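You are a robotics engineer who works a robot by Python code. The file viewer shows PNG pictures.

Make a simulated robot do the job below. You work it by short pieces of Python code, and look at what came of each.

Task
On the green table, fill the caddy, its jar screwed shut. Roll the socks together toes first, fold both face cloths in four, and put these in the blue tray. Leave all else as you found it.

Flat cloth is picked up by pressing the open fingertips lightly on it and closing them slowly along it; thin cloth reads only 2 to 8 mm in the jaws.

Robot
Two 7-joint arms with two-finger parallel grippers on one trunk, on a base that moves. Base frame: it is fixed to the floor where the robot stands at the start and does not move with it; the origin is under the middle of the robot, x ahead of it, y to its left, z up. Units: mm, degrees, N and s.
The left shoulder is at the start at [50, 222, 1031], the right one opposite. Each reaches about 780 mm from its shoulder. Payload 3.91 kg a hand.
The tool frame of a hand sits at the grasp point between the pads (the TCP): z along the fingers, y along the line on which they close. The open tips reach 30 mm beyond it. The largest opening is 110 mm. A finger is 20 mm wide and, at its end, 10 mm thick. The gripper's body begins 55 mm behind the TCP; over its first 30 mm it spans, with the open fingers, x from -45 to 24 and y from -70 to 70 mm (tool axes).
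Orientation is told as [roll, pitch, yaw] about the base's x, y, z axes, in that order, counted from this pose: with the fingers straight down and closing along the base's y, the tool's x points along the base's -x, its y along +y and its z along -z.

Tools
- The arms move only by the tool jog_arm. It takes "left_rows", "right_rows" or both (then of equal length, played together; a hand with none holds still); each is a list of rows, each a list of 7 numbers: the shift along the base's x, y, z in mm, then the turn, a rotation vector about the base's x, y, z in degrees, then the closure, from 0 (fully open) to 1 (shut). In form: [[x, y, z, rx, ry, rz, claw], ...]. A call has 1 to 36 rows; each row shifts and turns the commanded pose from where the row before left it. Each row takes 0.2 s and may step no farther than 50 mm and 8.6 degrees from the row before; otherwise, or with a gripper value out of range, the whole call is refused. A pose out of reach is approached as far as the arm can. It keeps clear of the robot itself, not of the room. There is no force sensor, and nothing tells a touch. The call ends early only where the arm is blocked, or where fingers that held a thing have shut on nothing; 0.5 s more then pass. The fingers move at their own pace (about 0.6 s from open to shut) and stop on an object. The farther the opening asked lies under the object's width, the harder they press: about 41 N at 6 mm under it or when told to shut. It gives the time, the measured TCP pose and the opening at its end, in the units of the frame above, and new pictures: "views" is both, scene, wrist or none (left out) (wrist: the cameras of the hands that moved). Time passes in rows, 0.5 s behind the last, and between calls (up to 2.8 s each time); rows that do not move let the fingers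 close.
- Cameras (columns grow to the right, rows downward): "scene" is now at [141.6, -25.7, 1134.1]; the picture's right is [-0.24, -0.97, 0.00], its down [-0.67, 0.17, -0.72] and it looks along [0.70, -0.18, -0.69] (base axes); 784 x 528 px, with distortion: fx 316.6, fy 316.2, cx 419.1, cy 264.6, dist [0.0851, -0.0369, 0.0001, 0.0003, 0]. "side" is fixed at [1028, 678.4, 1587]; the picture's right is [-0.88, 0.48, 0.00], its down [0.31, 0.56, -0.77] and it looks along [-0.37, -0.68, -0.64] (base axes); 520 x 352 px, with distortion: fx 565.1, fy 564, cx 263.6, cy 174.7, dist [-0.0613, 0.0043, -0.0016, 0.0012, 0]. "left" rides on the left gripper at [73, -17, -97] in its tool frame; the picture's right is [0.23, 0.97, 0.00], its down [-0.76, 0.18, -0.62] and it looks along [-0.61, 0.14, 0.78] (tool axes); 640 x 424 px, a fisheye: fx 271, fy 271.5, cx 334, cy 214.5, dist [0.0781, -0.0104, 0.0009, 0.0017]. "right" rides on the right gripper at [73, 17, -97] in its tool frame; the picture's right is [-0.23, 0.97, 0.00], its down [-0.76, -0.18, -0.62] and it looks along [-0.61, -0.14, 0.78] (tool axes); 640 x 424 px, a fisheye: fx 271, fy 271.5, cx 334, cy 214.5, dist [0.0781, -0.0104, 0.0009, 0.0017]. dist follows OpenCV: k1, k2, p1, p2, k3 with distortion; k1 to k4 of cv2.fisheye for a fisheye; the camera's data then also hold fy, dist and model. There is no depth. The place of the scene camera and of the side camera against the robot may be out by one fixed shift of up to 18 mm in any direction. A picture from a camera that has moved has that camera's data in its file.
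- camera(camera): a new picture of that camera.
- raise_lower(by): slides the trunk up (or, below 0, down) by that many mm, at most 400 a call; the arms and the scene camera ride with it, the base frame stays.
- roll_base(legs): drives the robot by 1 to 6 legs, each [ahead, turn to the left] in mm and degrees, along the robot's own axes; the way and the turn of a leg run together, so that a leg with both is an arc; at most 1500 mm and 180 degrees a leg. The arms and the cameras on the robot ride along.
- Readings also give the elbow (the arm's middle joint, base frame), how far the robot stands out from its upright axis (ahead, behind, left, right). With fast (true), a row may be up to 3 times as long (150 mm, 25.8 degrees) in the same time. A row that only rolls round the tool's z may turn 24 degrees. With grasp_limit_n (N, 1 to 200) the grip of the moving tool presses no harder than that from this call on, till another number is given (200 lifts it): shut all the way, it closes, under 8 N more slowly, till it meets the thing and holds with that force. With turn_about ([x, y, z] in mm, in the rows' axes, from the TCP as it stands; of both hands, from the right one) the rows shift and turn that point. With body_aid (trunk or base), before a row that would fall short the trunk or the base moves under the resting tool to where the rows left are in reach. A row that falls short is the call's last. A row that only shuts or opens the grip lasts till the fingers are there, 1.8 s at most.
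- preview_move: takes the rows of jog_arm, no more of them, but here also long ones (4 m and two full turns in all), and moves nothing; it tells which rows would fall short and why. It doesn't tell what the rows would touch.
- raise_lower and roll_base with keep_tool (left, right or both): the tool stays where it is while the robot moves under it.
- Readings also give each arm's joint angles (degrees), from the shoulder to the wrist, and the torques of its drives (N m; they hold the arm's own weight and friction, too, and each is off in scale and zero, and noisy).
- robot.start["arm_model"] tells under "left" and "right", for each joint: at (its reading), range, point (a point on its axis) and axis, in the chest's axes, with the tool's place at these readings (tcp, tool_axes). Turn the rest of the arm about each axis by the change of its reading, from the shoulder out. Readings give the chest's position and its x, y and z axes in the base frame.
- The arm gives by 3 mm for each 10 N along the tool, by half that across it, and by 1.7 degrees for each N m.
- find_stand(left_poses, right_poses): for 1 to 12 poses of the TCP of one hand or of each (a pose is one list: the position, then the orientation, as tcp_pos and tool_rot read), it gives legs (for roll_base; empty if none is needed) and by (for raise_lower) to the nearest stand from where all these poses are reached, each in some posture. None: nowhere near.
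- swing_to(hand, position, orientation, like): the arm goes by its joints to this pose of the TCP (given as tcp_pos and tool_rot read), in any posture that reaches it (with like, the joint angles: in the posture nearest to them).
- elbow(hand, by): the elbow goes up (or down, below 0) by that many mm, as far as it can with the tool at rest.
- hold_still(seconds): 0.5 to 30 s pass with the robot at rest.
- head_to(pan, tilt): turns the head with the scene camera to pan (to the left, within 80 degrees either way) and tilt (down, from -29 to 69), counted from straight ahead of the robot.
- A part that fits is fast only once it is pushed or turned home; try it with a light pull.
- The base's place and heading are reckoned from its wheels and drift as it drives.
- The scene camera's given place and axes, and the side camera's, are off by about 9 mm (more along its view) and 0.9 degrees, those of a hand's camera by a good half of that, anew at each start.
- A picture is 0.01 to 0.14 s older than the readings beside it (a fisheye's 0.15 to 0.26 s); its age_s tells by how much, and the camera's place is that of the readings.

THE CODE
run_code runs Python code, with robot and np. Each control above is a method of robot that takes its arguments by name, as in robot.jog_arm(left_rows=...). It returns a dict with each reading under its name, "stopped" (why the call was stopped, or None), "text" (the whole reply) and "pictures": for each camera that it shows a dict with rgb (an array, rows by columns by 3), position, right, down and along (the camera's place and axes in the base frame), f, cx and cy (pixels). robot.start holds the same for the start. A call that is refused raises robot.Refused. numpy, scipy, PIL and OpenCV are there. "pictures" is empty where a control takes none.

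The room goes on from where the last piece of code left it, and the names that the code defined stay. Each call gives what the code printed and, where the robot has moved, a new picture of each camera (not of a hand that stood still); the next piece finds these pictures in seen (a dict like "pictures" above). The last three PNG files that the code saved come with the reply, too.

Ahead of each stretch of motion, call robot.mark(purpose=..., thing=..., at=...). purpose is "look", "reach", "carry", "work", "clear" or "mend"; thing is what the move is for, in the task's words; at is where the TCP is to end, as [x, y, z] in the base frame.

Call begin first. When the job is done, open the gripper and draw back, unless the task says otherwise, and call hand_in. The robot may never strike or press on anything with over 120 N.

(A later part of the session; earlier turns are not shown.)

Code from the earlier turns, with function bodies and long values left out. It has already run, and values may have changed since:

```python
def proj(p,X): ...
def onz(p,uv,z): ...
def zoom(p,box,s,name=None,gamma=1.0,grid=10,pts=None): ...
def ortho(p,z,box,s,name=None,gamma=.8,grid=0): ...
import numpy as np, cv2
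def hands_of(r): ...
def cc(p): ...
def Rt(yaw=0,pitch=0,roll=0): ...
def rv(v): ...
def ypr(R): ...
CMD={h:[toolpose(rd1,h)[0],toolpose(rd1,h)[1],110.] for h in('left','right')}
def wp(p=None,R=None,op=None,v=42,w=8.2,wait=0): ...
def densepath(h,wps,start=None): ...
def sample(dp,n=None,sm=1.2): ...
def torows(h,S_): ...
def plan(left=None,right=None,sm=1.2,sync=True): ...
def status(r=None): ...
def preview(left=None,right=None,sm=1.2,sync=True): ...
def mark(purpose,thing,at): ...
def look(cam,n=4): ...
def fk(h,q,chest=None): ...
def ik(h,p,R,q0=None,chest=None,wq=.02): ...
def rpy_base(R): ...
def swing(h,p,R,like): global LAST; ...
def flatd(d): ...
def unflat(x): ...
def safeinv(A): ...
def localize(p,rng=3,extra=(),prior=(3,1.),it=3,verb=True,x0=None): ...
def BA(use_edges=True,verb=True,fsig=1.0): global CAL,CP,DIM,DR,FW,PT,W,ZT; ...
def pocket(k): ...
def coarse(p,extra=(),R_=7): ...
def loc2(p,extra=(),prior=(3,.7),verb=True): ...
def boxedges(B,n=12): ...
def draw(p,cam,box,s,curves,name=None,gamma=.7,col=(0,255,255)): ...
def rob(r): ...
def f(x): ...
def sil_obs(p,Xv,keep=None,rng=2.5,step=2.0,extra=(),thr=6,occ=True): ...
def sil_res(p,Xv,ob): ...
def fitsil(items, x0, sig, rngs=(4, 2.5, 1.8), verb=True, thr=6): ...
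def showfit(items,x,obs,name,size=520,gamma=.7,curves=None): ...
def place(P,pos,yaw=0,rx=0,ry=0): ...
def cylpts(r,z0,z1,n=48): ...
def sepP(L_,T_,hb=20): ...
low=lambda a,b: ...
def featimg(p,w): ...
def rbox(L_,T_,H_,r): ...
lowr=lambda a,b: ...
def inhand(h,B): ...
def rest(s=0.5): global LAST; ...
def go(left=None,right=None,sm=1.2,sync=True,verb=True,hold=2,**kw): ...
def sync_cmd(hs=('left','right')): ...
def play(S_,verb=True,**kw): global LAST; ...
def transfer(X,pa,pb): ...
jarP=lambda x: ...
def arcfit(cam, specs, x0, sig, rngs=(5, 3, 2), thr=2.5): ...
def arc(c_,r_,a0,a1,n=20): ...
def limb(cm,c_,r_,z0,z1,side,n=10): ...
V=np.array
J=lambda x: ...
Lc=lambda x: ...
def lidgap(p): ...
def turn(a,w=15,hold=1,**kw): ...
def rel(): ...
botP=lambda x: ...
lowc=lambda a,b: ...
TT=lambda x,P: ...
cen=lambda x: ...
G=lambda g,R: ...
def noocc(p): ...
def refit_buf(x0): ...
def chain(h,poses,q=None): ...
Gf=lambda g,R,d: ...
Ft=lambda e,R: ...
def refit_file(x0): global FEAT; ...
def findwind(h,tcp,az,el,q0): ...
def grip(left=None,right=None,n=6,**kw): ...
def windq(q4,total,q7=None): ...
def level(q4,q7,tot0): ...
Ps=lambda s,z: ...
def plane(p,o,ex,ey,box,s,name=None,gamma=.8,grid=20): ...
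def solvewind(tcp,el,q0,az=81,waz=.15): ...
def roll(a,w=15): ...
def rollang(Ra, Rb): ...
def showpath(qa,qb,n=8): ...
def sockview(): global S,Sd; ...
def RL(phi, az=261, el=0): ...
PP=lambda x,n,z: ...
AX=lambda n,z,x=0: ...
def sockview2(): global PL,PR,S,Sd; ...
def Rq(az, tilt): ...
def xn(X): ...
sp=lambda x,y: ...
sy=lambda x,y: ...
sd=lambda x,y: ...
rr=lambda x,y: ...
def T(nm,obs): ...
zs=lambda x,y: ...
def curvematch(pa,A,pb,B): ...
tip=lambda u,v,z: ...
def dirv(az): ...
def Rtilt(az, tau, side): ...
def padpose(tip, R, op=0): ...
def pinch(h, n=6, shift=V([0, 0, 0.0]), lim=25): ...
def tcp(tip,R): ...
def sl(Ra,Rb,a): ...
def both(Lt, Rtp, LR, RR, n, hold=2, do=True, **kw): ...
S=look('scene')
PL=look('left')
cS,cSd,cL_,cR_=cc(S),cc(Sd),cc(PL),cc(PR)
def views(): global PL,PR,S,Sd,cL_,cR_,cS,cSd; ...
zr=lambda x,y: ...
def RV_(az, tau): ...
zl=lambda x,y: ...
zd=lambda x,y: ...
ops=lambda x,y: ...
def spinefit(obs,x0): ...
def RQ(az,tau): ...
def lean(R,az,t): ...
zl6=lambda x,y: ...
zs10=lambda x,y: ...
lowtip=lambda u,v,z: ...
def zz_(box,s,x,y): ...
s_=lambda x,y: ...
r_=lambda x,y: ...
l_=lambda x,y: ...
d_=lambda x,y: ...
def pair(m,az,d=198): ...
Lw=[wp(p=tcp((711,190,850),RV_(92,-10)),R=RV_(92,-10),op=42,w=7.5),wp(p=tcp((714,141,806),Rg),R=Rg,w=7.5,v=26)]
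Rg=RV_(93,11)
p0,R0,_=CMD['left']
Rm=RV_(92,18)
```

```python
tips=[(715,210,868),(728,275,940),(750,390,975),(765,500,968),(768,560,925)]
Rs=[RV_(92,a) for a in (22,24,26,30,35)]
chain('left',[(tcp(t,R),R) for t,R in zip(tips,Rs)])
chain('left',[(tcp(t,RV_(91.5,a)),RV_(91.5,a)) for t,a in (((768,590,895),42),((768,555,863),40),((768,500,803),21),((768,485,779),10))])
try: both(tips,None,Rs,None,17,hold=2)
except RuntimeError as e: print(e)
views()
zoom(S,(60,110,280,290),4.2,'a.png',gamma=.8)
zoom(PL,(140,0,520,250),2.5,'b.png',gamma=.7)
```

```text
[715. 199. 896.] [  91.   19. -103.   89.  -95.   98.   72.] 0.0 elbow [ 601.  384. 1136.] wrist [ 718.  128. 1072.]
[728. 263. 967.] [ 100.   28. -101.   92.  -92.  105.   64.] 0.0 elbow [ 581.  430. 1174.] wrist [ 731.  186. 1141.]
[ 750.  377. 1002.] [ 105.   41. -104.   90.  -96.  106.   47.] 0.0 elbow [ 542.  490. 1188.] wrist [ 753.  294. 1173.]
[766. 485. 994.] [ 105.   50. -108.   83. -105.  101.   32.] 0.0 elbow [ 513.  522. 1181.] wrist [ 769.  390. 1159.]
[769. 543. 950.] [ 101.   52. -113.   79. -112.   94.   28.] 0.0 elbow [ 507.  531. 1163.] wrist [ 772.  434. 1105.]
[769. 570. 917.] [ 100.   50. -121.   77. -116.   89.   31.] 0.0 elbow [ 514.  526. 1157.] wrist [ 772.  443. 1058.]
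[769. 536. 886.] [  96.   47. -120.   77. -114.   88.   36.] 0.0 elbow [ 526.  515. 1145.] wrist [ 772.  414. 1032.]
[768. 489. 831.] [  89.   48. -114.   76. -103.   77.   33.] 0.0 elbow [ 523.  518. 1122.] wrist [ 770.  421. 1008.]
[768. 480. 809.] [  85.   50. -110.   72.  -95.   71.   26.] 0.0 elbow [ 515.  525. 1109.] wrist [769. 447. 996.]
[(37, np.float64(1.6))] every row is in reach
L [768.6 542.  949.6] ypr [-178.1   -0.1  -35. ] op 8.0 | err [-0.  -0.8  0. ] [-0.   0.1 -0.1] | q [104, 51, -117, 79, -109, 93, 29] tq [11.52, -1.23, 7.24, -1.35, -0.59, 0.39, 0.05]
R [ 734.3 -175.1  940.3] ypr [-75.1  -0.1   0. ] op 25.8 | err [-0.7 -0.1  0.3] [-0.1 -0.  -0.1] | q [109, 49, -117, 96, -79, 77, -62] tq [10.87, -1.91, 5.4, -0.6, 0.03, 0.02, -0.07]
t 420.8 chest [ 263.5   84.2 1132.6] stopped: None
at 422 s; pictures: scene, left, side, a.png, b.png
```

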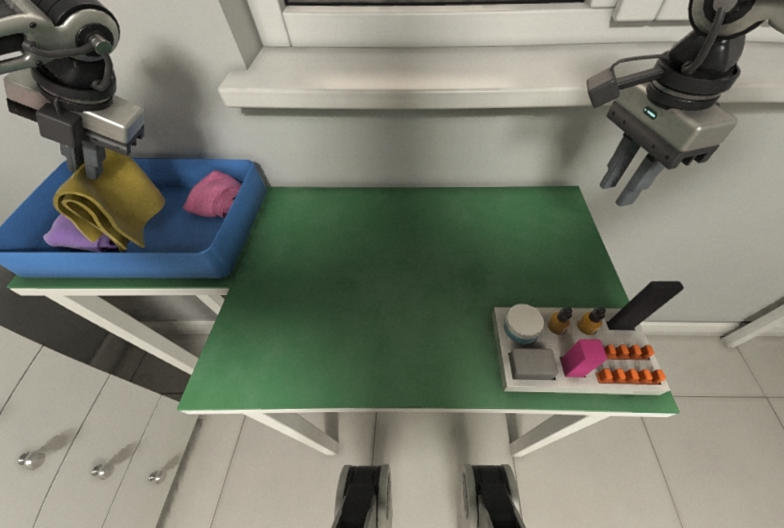

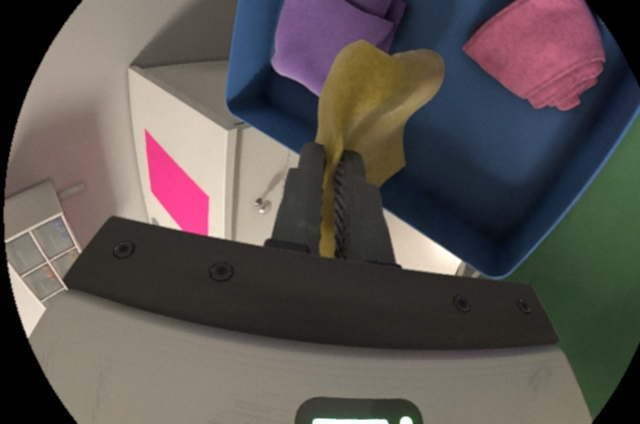

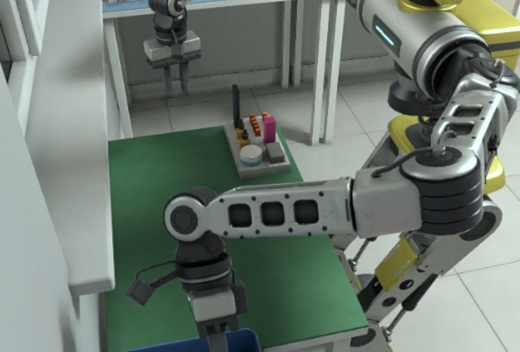

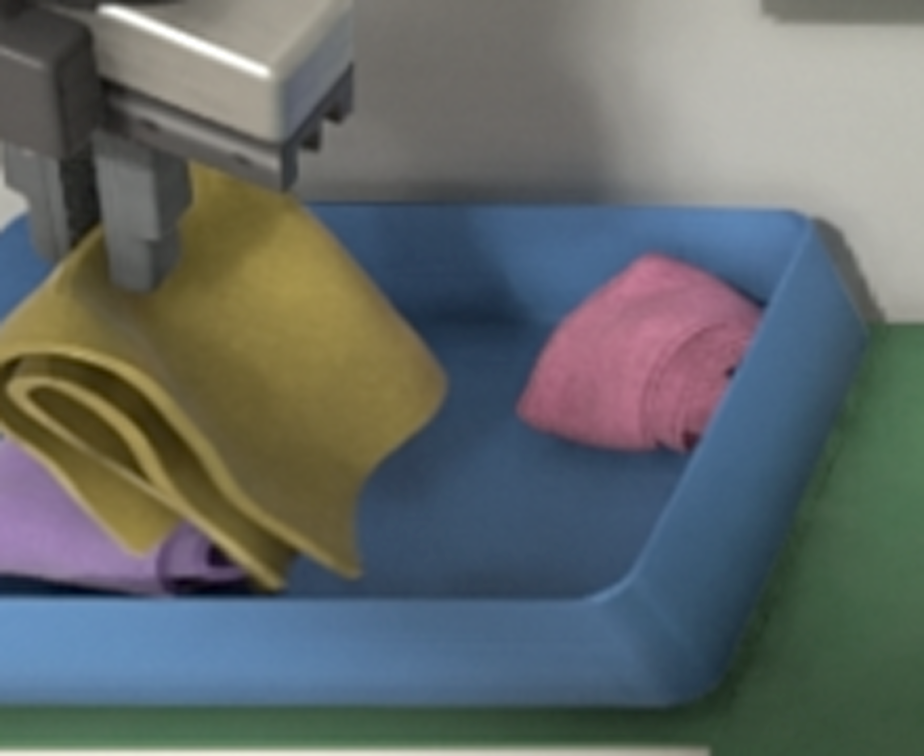

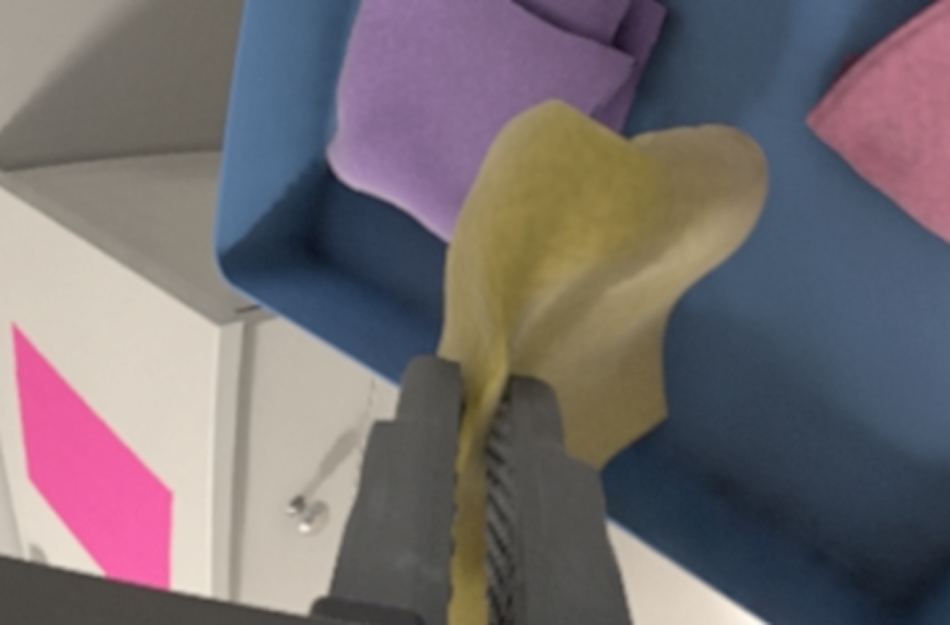

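```python
views()
s_=lambda x,y:zz_((60,110),4.2,x,y); l_=lambda x,y:zz_((140,0),2.5,x,y)
T('near bottom corner',[(cS,s_(358,575)),(cL_,l_(666,415))])
T('far bottom corner',[(cS,s_(446,388)),(cL_,l_(755,150))])
T('sock corner',[(cS,s_(518,410)),(cL_,l_(808,122))])
for nm,uv in (('l2',s_(280,588)),('top',s_(145,555))): print(nm,[onz(cS,uv,z).round(0) for z in (800,815,830)])
ortho(cL_,780,(690,930,400,700),3,'a.png',grid=20)
zoom(S,(40,130,200,270),5.5,'b.png',gamma=.8)
```

```text
near bottom corner [733.5 545.7 801.4] [[-1.3, 0.2], [1.7, -0.3]]
far bottom corner [831.1 552.8 807.9] [[-1.4, 0.3], [2.6, -0.7]]
sock corner [846.7 546.2 780. ] [[-1.2, 0.4], [2.4, -0.7]]
l2 [array([[729., 571., 800.]]), array([[716., 554., 815.]]), array([[704., 537., 830.]])]
top [array([[746., 632., 800.]]), array([[733., 613., 815.]]), array([[720., 593., 830.]])]
at 422 s; pictures: a.png, b.png
```

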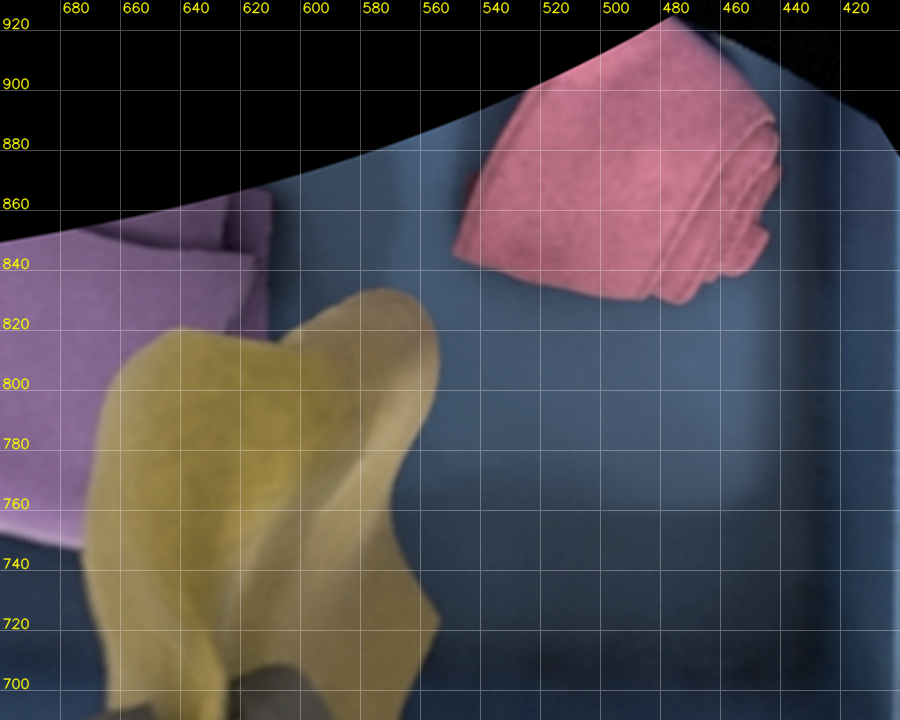

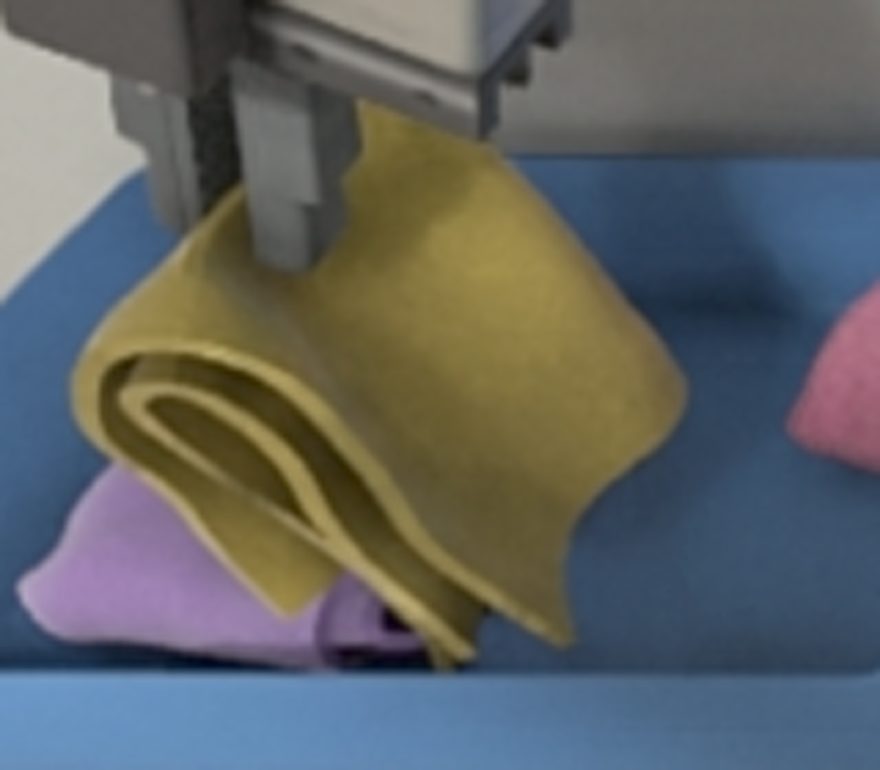

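```python
tips=[(768,583,922),(768,591,898),(768,575,880),(768,552,863),(768,524,838),(768,497,803),(768,484,780)]
Rs=[RV_(91.5,a) for a in (40,43,43,41,34,21,10)]
mark('carry','yellow face cloth',tcp(tips[-1],Rs[-1]))
try: both(tips,None,Rs,None,17,hold=1)
except RuntimeError as e: print(e)
views()
zoom(S,(60,130,280,290),4.2,'a.png',gamma=.8)
ortho(cL_,772,(690,930,400,700),3,'b.png',grid=20)
```

```text
[(15, np.float64(4.1))] every row is in reach
L [768.6 478.1 812.9] ypr [-178.3    0.5  -10.1] op 6.5 | err [ 0.5 -0.7  3.4] [ 0.1 -0.5  0.2] | q [84, 51, -108, 73, -97, 72, 27] tq [8.4, 0.67, 5.72, -0.55, 0.27, -0.11, -0.1]
R [ 734.2 -175.3  940.2] ypr [-75.1  -0.1   0. ] op 25.8 | err [-0.8 -0.3  0.2] [-0.1 -0.  -0.1] | q [109, 49, -117, 96, -79, 77, -62] tq [10.83, -1.85, 5.46, -0.59, 0.05, 0.03, -0.06]
t 426.1 chest [ 263.2   83.9 1132.6] stopped: None
at 426 s; pictures: scene, left, side, a.png, b.png
```

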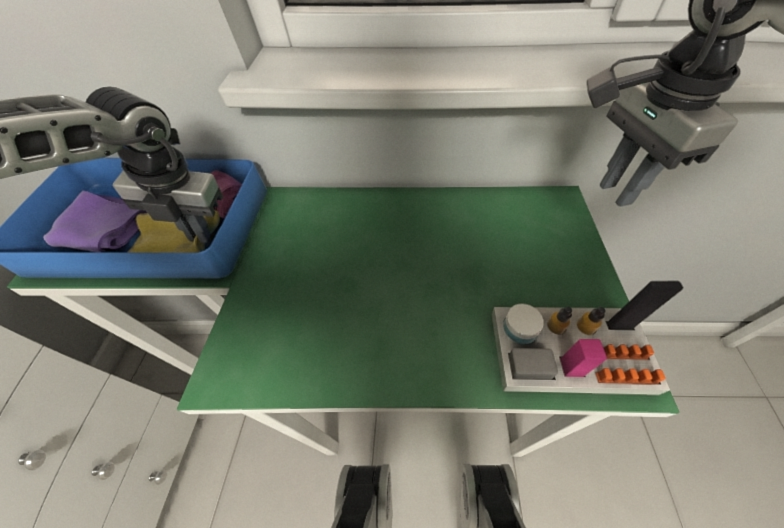

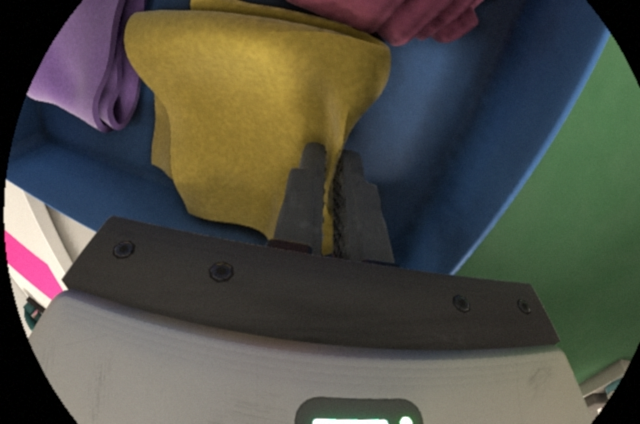

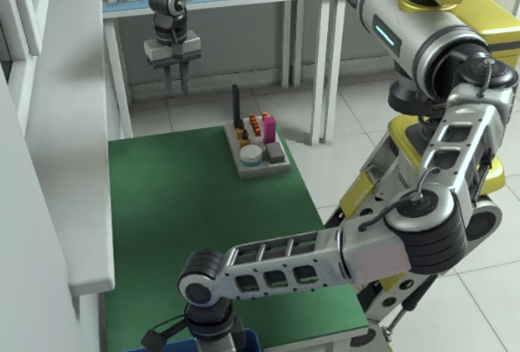

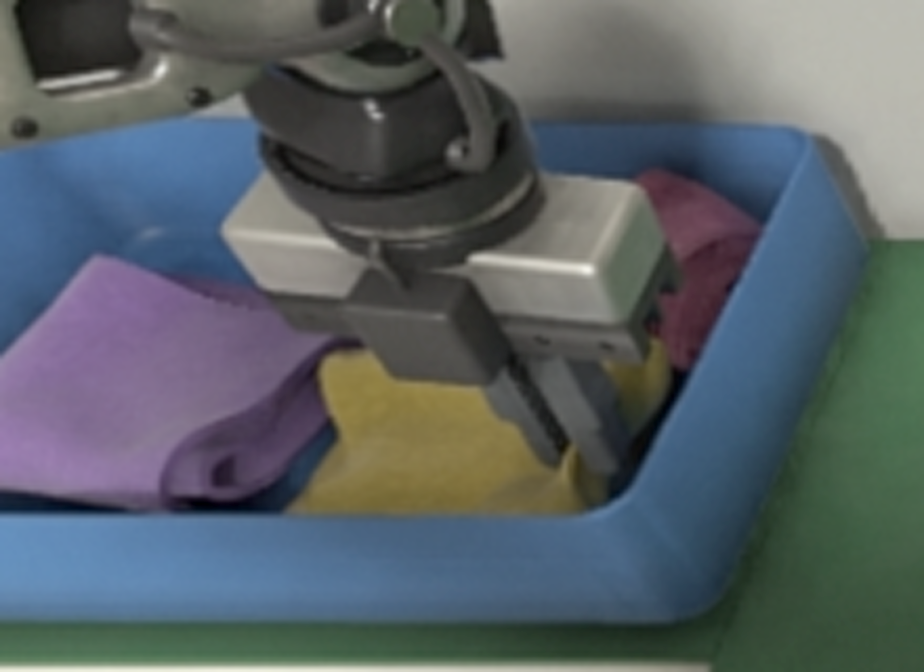

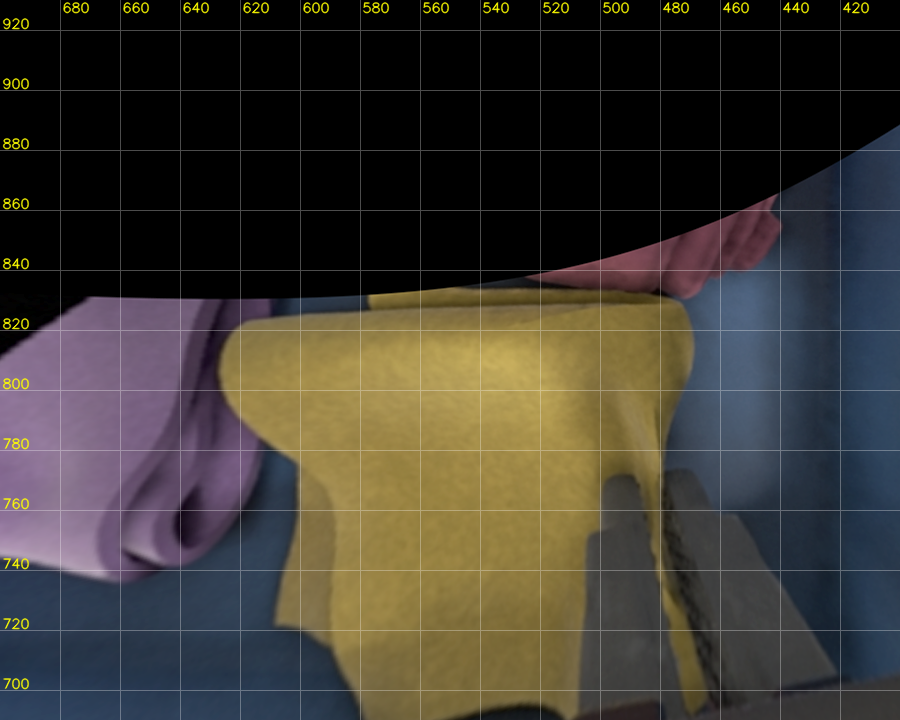

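```python
R1=RV_(91.5,10)
mark('clear','yellow face cloth',tcp((750,490,885),RV_(91.5,12)))
go(left=[wp(p=tcp((768,482,786),R1),v=6),wp(p=tcp((768,480,790),R1),op=34,v=2)],sm=.5,hold=0,verb=False)
go(left=[wp(p=tcp((768,478,825),R1),v=16),wp(p=tcp((750,490,885),RV_(91.5,12)),R=RV_(91.5,12),v=28)],hold=1)
views()
zoom(S,(20,130,280,290),3.6,'a.png',gamma=.8)
ortho(cL_,774,(690,930,400,700),3,'b.png',grid=20)
```

```text
L [749.8 483.5 915.2] ypr [-178.4   -0.1  -12. ] op 33.8 | err [-0.4 -0.3  0.9] [-0.   0.1  0.1] | q [96, 58, -105, 84, -96, 86, 28] tq [10.07, -0.79, 8.19, -0.94, -0.12, 0.23, -0.11]
R [ 734.3 -175.1  940.2] ypr [-75.1  -0.1   0. ] op 25.8 | err [-0.7 -0.1  0.2] [-0.1 -0.  -0.1] | q [109, 49, -117, 96, -79, 77, -62] tq [11.22, -1.54, 5.47, -0.48, 0.04, 0.03, -0.07]
t 428.9 chest [ 263.4   84.3 1132.5] stopped: None
at 429 s; pictures: scene, left, side, a.png, b.png
```

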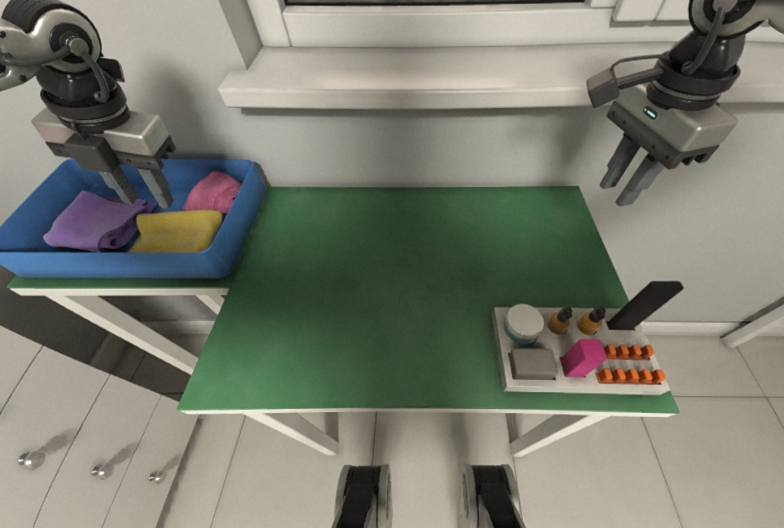

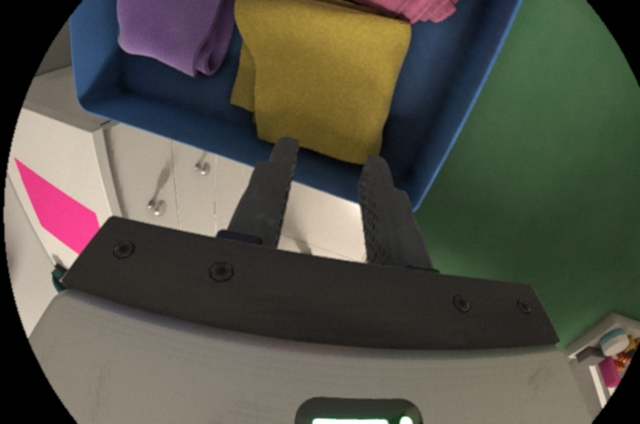

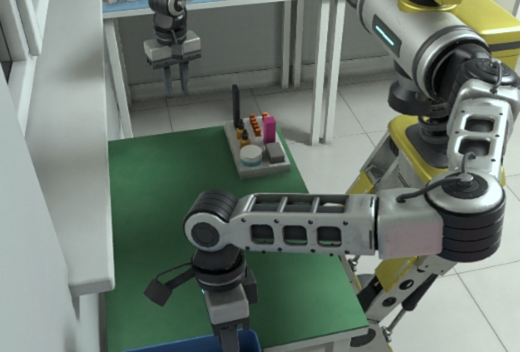

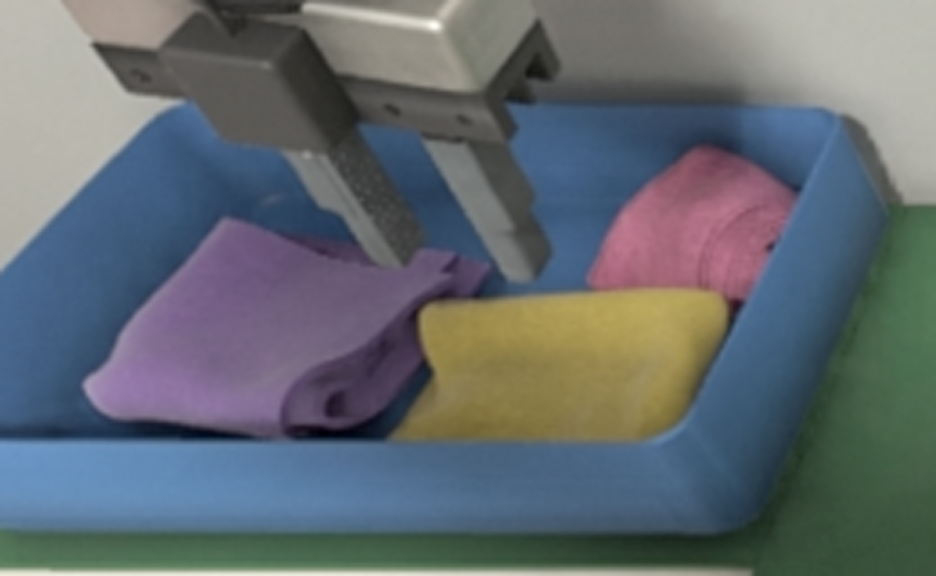

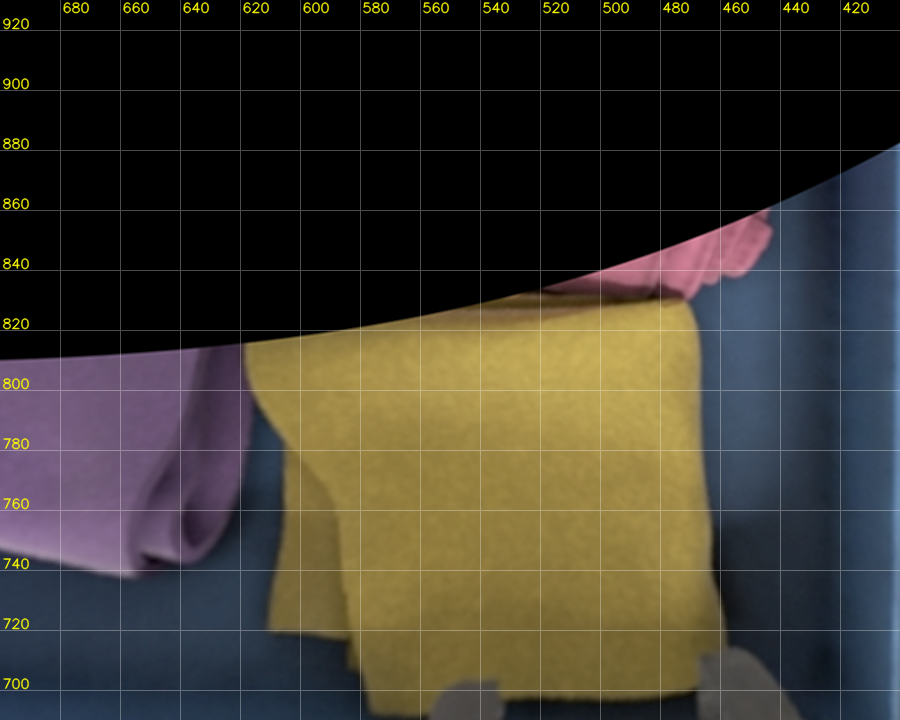

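```python
views()
cA=cL_; 
zoom(PL,(190,0,450,200),3.7,'a.png',gamma=.65)
print(cL_['position'] if isinstance(cL_,dict) else None)
for nm,uv in (('corner',(258,137)),('mid',(320,154)),('spine',(362,164)),('inner corner',(231,102))):
    print(nm,[onz(cL_,uv,z).round(0) for z in (772,785,800)])
pts=np.array([(u,v,z) for z in (764,828) for u in (706,) for v in np.arange(430,760,15)])
zoom(PL,(60,0,450,230),2.4,'b.png',gamma=.6,pts=proj(cL_,pts))
```

```text
[ 813.95  478.44 1008.46]
corner [array([[692., 576., 772.]]), array([[698., 571., 785.]]), array([[706., 565., 800.]])]
mid [array([[695., 511., 772.]]), array([[701., 509., 785.]]), array([[709., 507., 800.]])]
spine [array([[699., 469., 772.]]), array([[706., 469., 785.]]), array([[713., 470., 800.]])]
inner corner [array([[720., 610., 772.]]), array([[725., 603., 785.]]), array([[731., 595., 800.]])]
at 429 s; pictures: a.png, b.png
```

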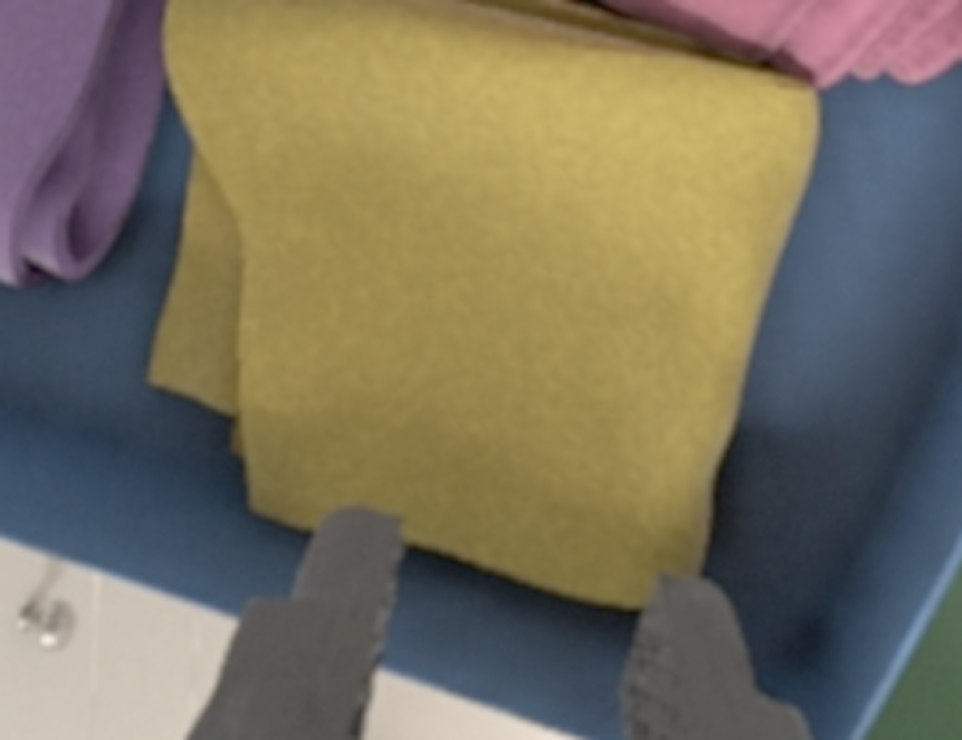

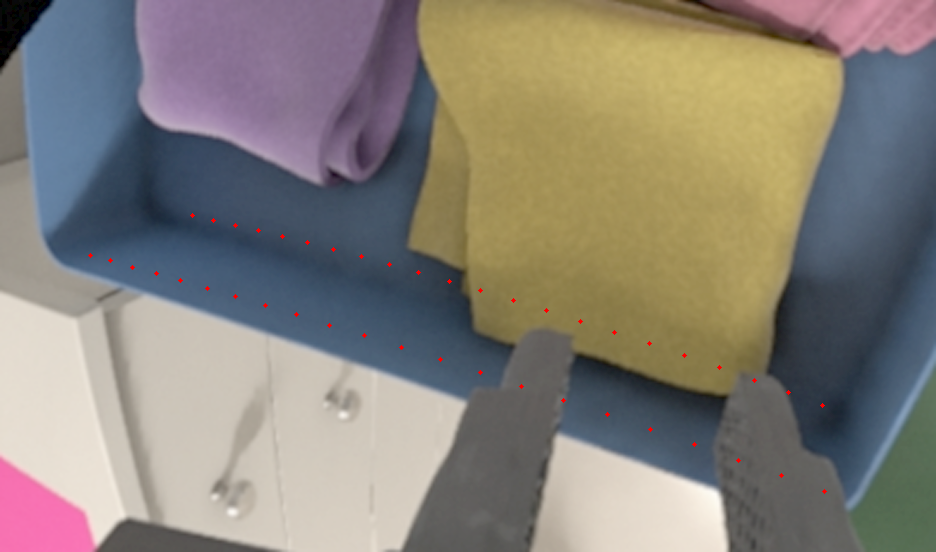

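```python
R4=RV_(90,0)
mark('work','yellow face cloth',tcp((736,550,777),R4))
go(left=[wp(p=tcp((733,535,850),RV_(90,4)),R=RV_(90,4),v=26),wp(p=tcp((730,545,818),R4),R=R4,v=20)],hold=1)
views()
zoom(PL,(170,0,500,260),2.9,'a.png',gamma=.65)
ortho(cL_,774,(680,850,430,660),4,'b.png',grid=20)
```

```text
L [729.6 544.7 848.3] ypr [-179.8    0.    -0.1] op 33.8 | err [-0.4 -0.3  0.3] [0.1 0.  0.2] | q [86, 65, -103, 75, -87, 74, 10] tq [9.22, 0.33, 7.58, -0.9, -0.08, 0.07, -0.03]
R [ 734.3 -175.2  940.2] ypr [-75.1  -0.1   0. ] op 25.8 | err [-0.7 -0.2  0.2] [-0.1 -0.  -0.1] | q [109, 49, -117, 96, -79, 77, -62] tq [10.95, -1.94, 5.42, -0.57, 0.02, 0.03, -0.05]
t 430.6 chest [ 263.5   84.2 1132.6] stopped: None
at 431 s; pictures: scene, left, side, a.png, b.png
```

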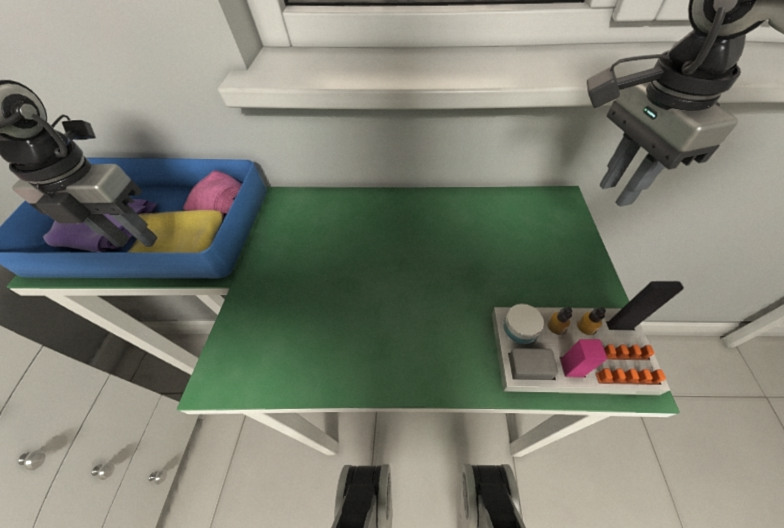

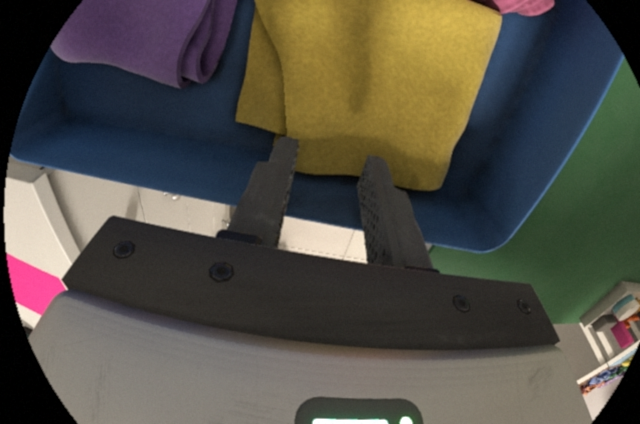

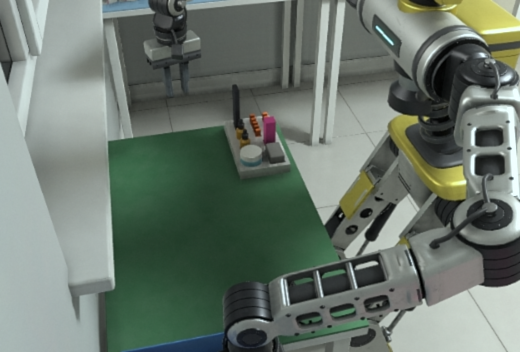

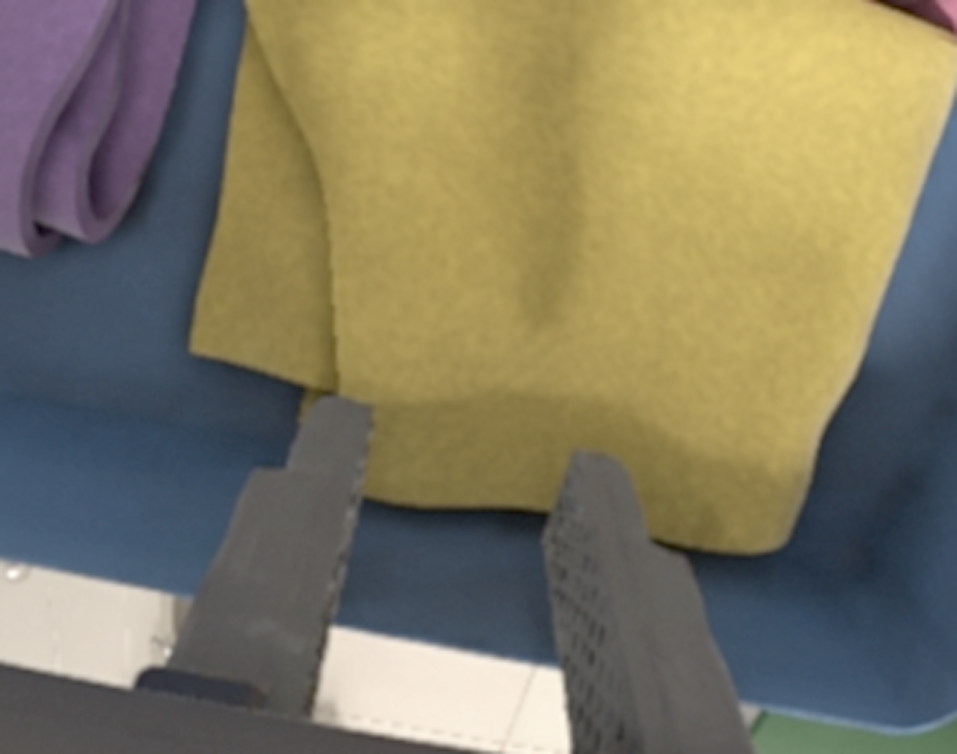

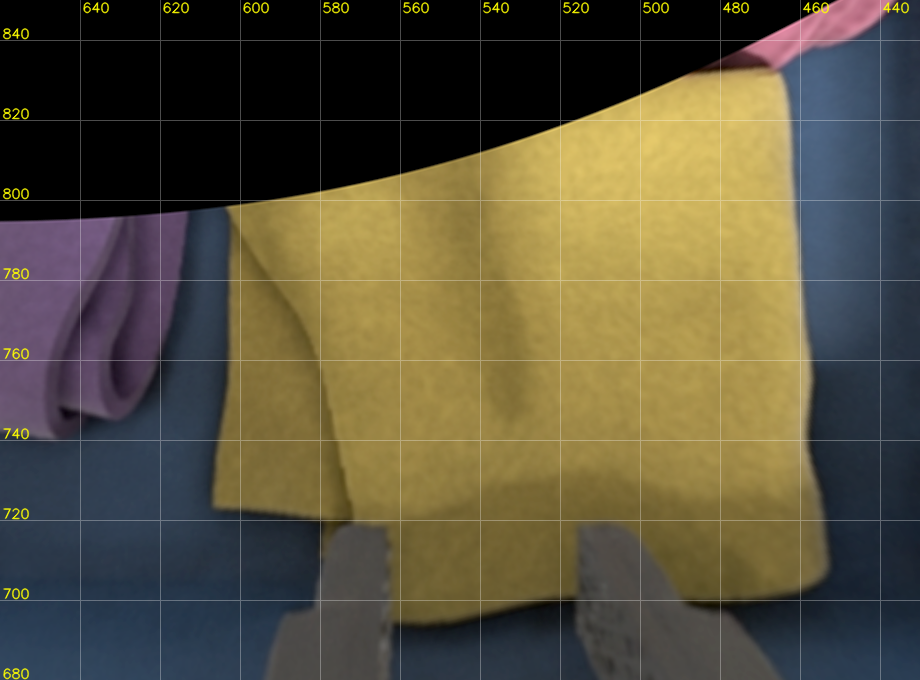

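```python
R5=RV_(87,0)
go(left=[wp(p=tcp((730,539,795),R4),v=14),wp(p=tcp((733,540,779),R4),v=8),wp(p=tcp((734,540,776.5),R4),v=3),wp(p=tcp((741,544,776.5),R5),R=R5,v=4)],sm=.6,hold=0)
mark('clear','yellow face cloth',tcp((735,515,870),R5))
go(left=[wp(p=tcp((741,544,800),R5),v=14),wp(p=tcp((738,515,868),R5),v=30)],sm=.8,hold=1)
views()
cB=cL_
zoom(PL,(150,0,480,230),2.9,'a.png',gamma=.65)
ortho(cL_,776,(680,850,430,660),4,'b.png',grid=20)
zoom(S,(20,130,280,290),3.6,'c.png',gamma=.8)
```

```text
L [741.1 542.7 808.8] ypr [176.9   0.    0. ] op 33.8 | err [ 0.1 -1.3  2.3] [ 0.  -0.  -0.1] | q [82, 60, -106, 68, -85, 68, 4] tq [7.89, 1.37, 6.1, -1.14, -0.07, -0.21, -0.09]
R [ 734.  -175.4  940.2] ypr [-75.1  -0.1   0. ] op 25.8 | err [-1.  -0.4  0.2] [-0.1 -0.  -0.1] | q [109, 49, -117, 96, -79, 77, -62] tq [11.14, -1.63, 5.54, -0.56, 0.06, 0.05, -0.06]
t 432.7 chest [ 263.1   83.9 1132.2] stopped: None
L [737.6 514.4 898.2] ypr [176.9   0.1  -0.1] op 33.8 | err [-0.4 -0.6  0.2] [ 0.1 -0.1 -0.1] | q [93, 65, -102, 80, -87, 80, 12] tq [9.08, -0.5, 8.21, -0.89, 0.06, 0.1, -0.07]
R [ 734.3 -175.2  940.2] ypr [-75.1  -0.1   0. ] op 25.8 | err [-0.7 -0.2  0.2] [-0.1 -0.  -0.1] | q [109, 49, -117, 96, -79, 77, -62] tq [10.98, -1.51, 5.48, -0.44, 0.02, 0.02, -0.06]
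t 434.1 chest [ 263.4   84.2 1132.2] stopped: None
at 434 s; pictures: scene, left, side, a.png, b.png, c.png
```

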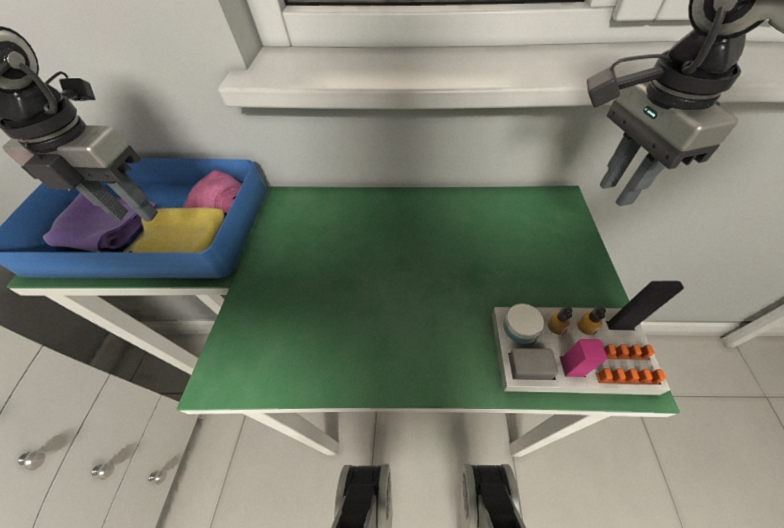

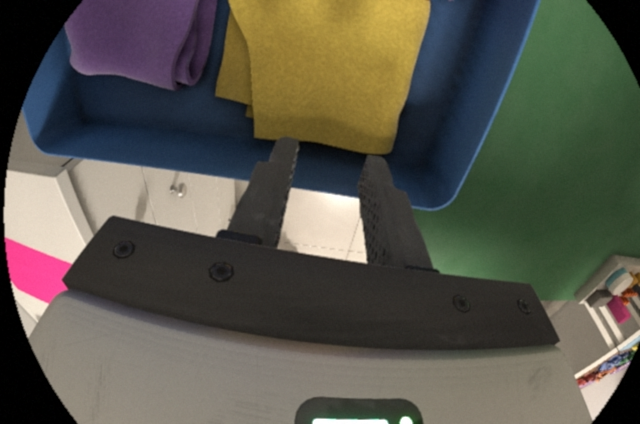

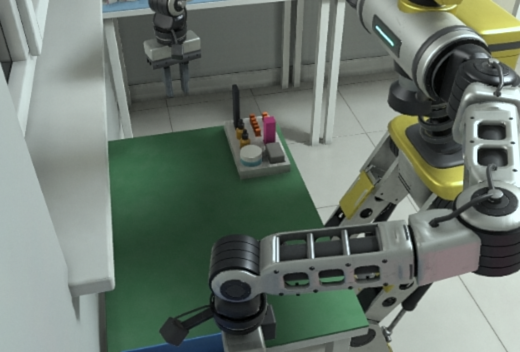

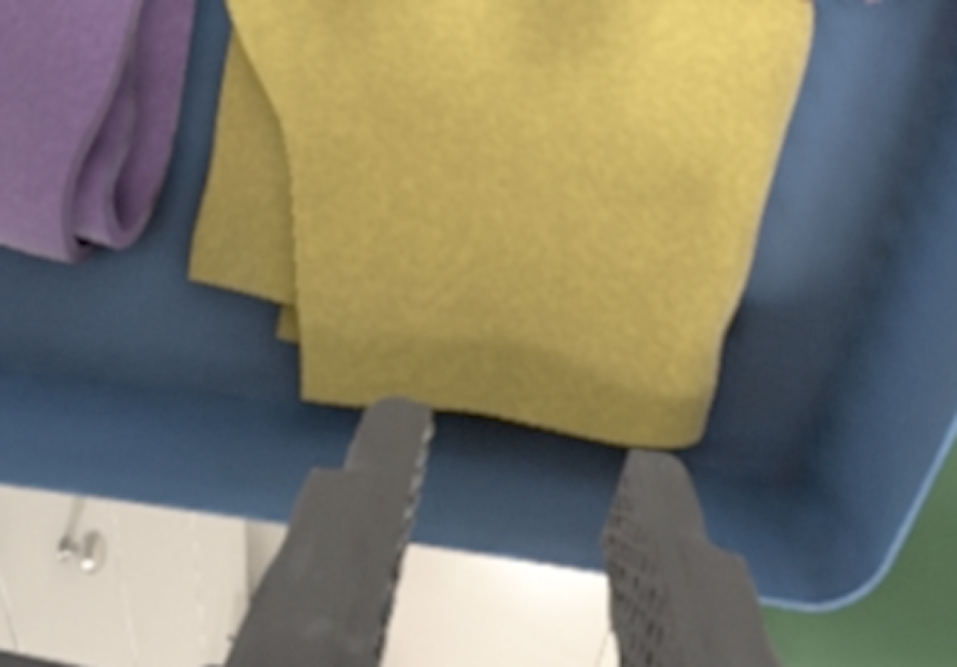

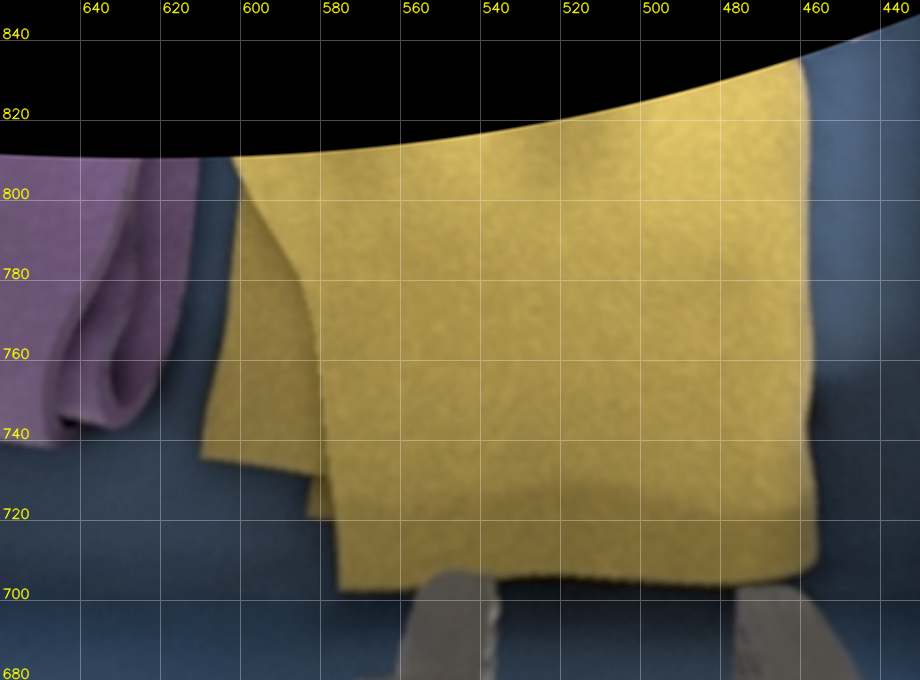

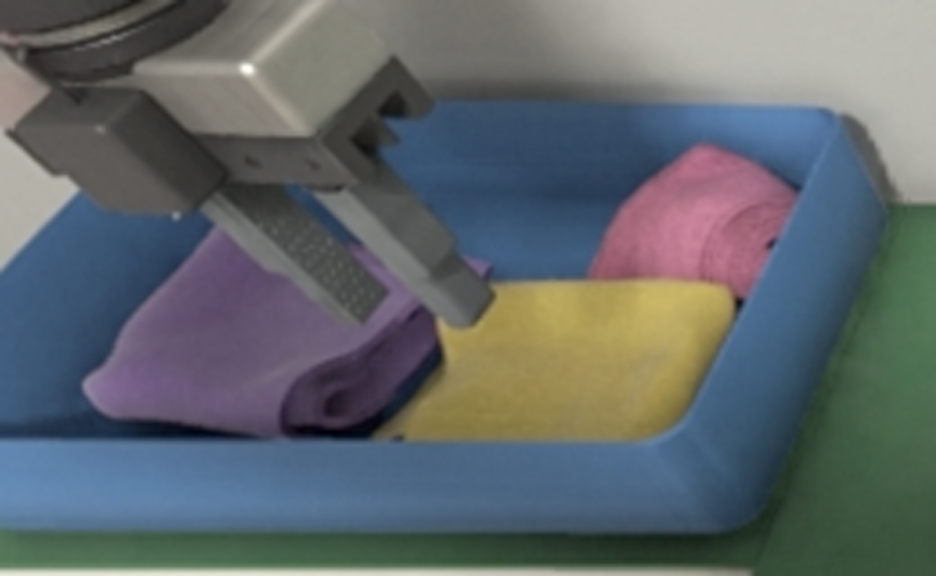

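```python
pB=dict(top=zz_((150,0),2.9,303,401),L2=zz_((150,0),2.9,278,339),L3=zz_((150,0),2.9,190,277),sp=zz_((150,0),2.9,700,440))
R6=RV_(81,0)
mark('work','yellow face cloth',tcp((735,534,772),R6))
go(left=[wp(p=tcp((735,534,825),R6),R=R6,op=108,v=11)],hold=2)
views()
zoom(PL,(150,0,520,280),2.6,'a.png',gamma=.65)
ortho(cL_,776,(680,850,430,660),4,'b.png',grid=20)
```

```text
L [734.9 534.  854.6] ypr [171.2   0.    0. ] op 107.5 | err [-0.1 -0.  -0.4] [-0.   0.   0.2] | q [88, 64, -105, 76, -86, 74, 2] tq [9.3, 0.0, 8.01, -0.8, 0.06, 0.15, -0.09]
R [ 734.3 -175.2  940.1] ypr [-75.1  -0.1   0. ] op 25.8 | err [-0.7 -0.2  0.1] [-0.1 -0.  -0.1] | q [109, 49, -117, 96, -79, 77, -62] tq [11.16, -2.11, 5.47, -0.57, 0.04, 0.02, -0.06]
t 435.8 chest [ 263.5   84.2 1133.8] stopped: None
at 436 s; pictures: scene, left, side, a.png, b.png
```

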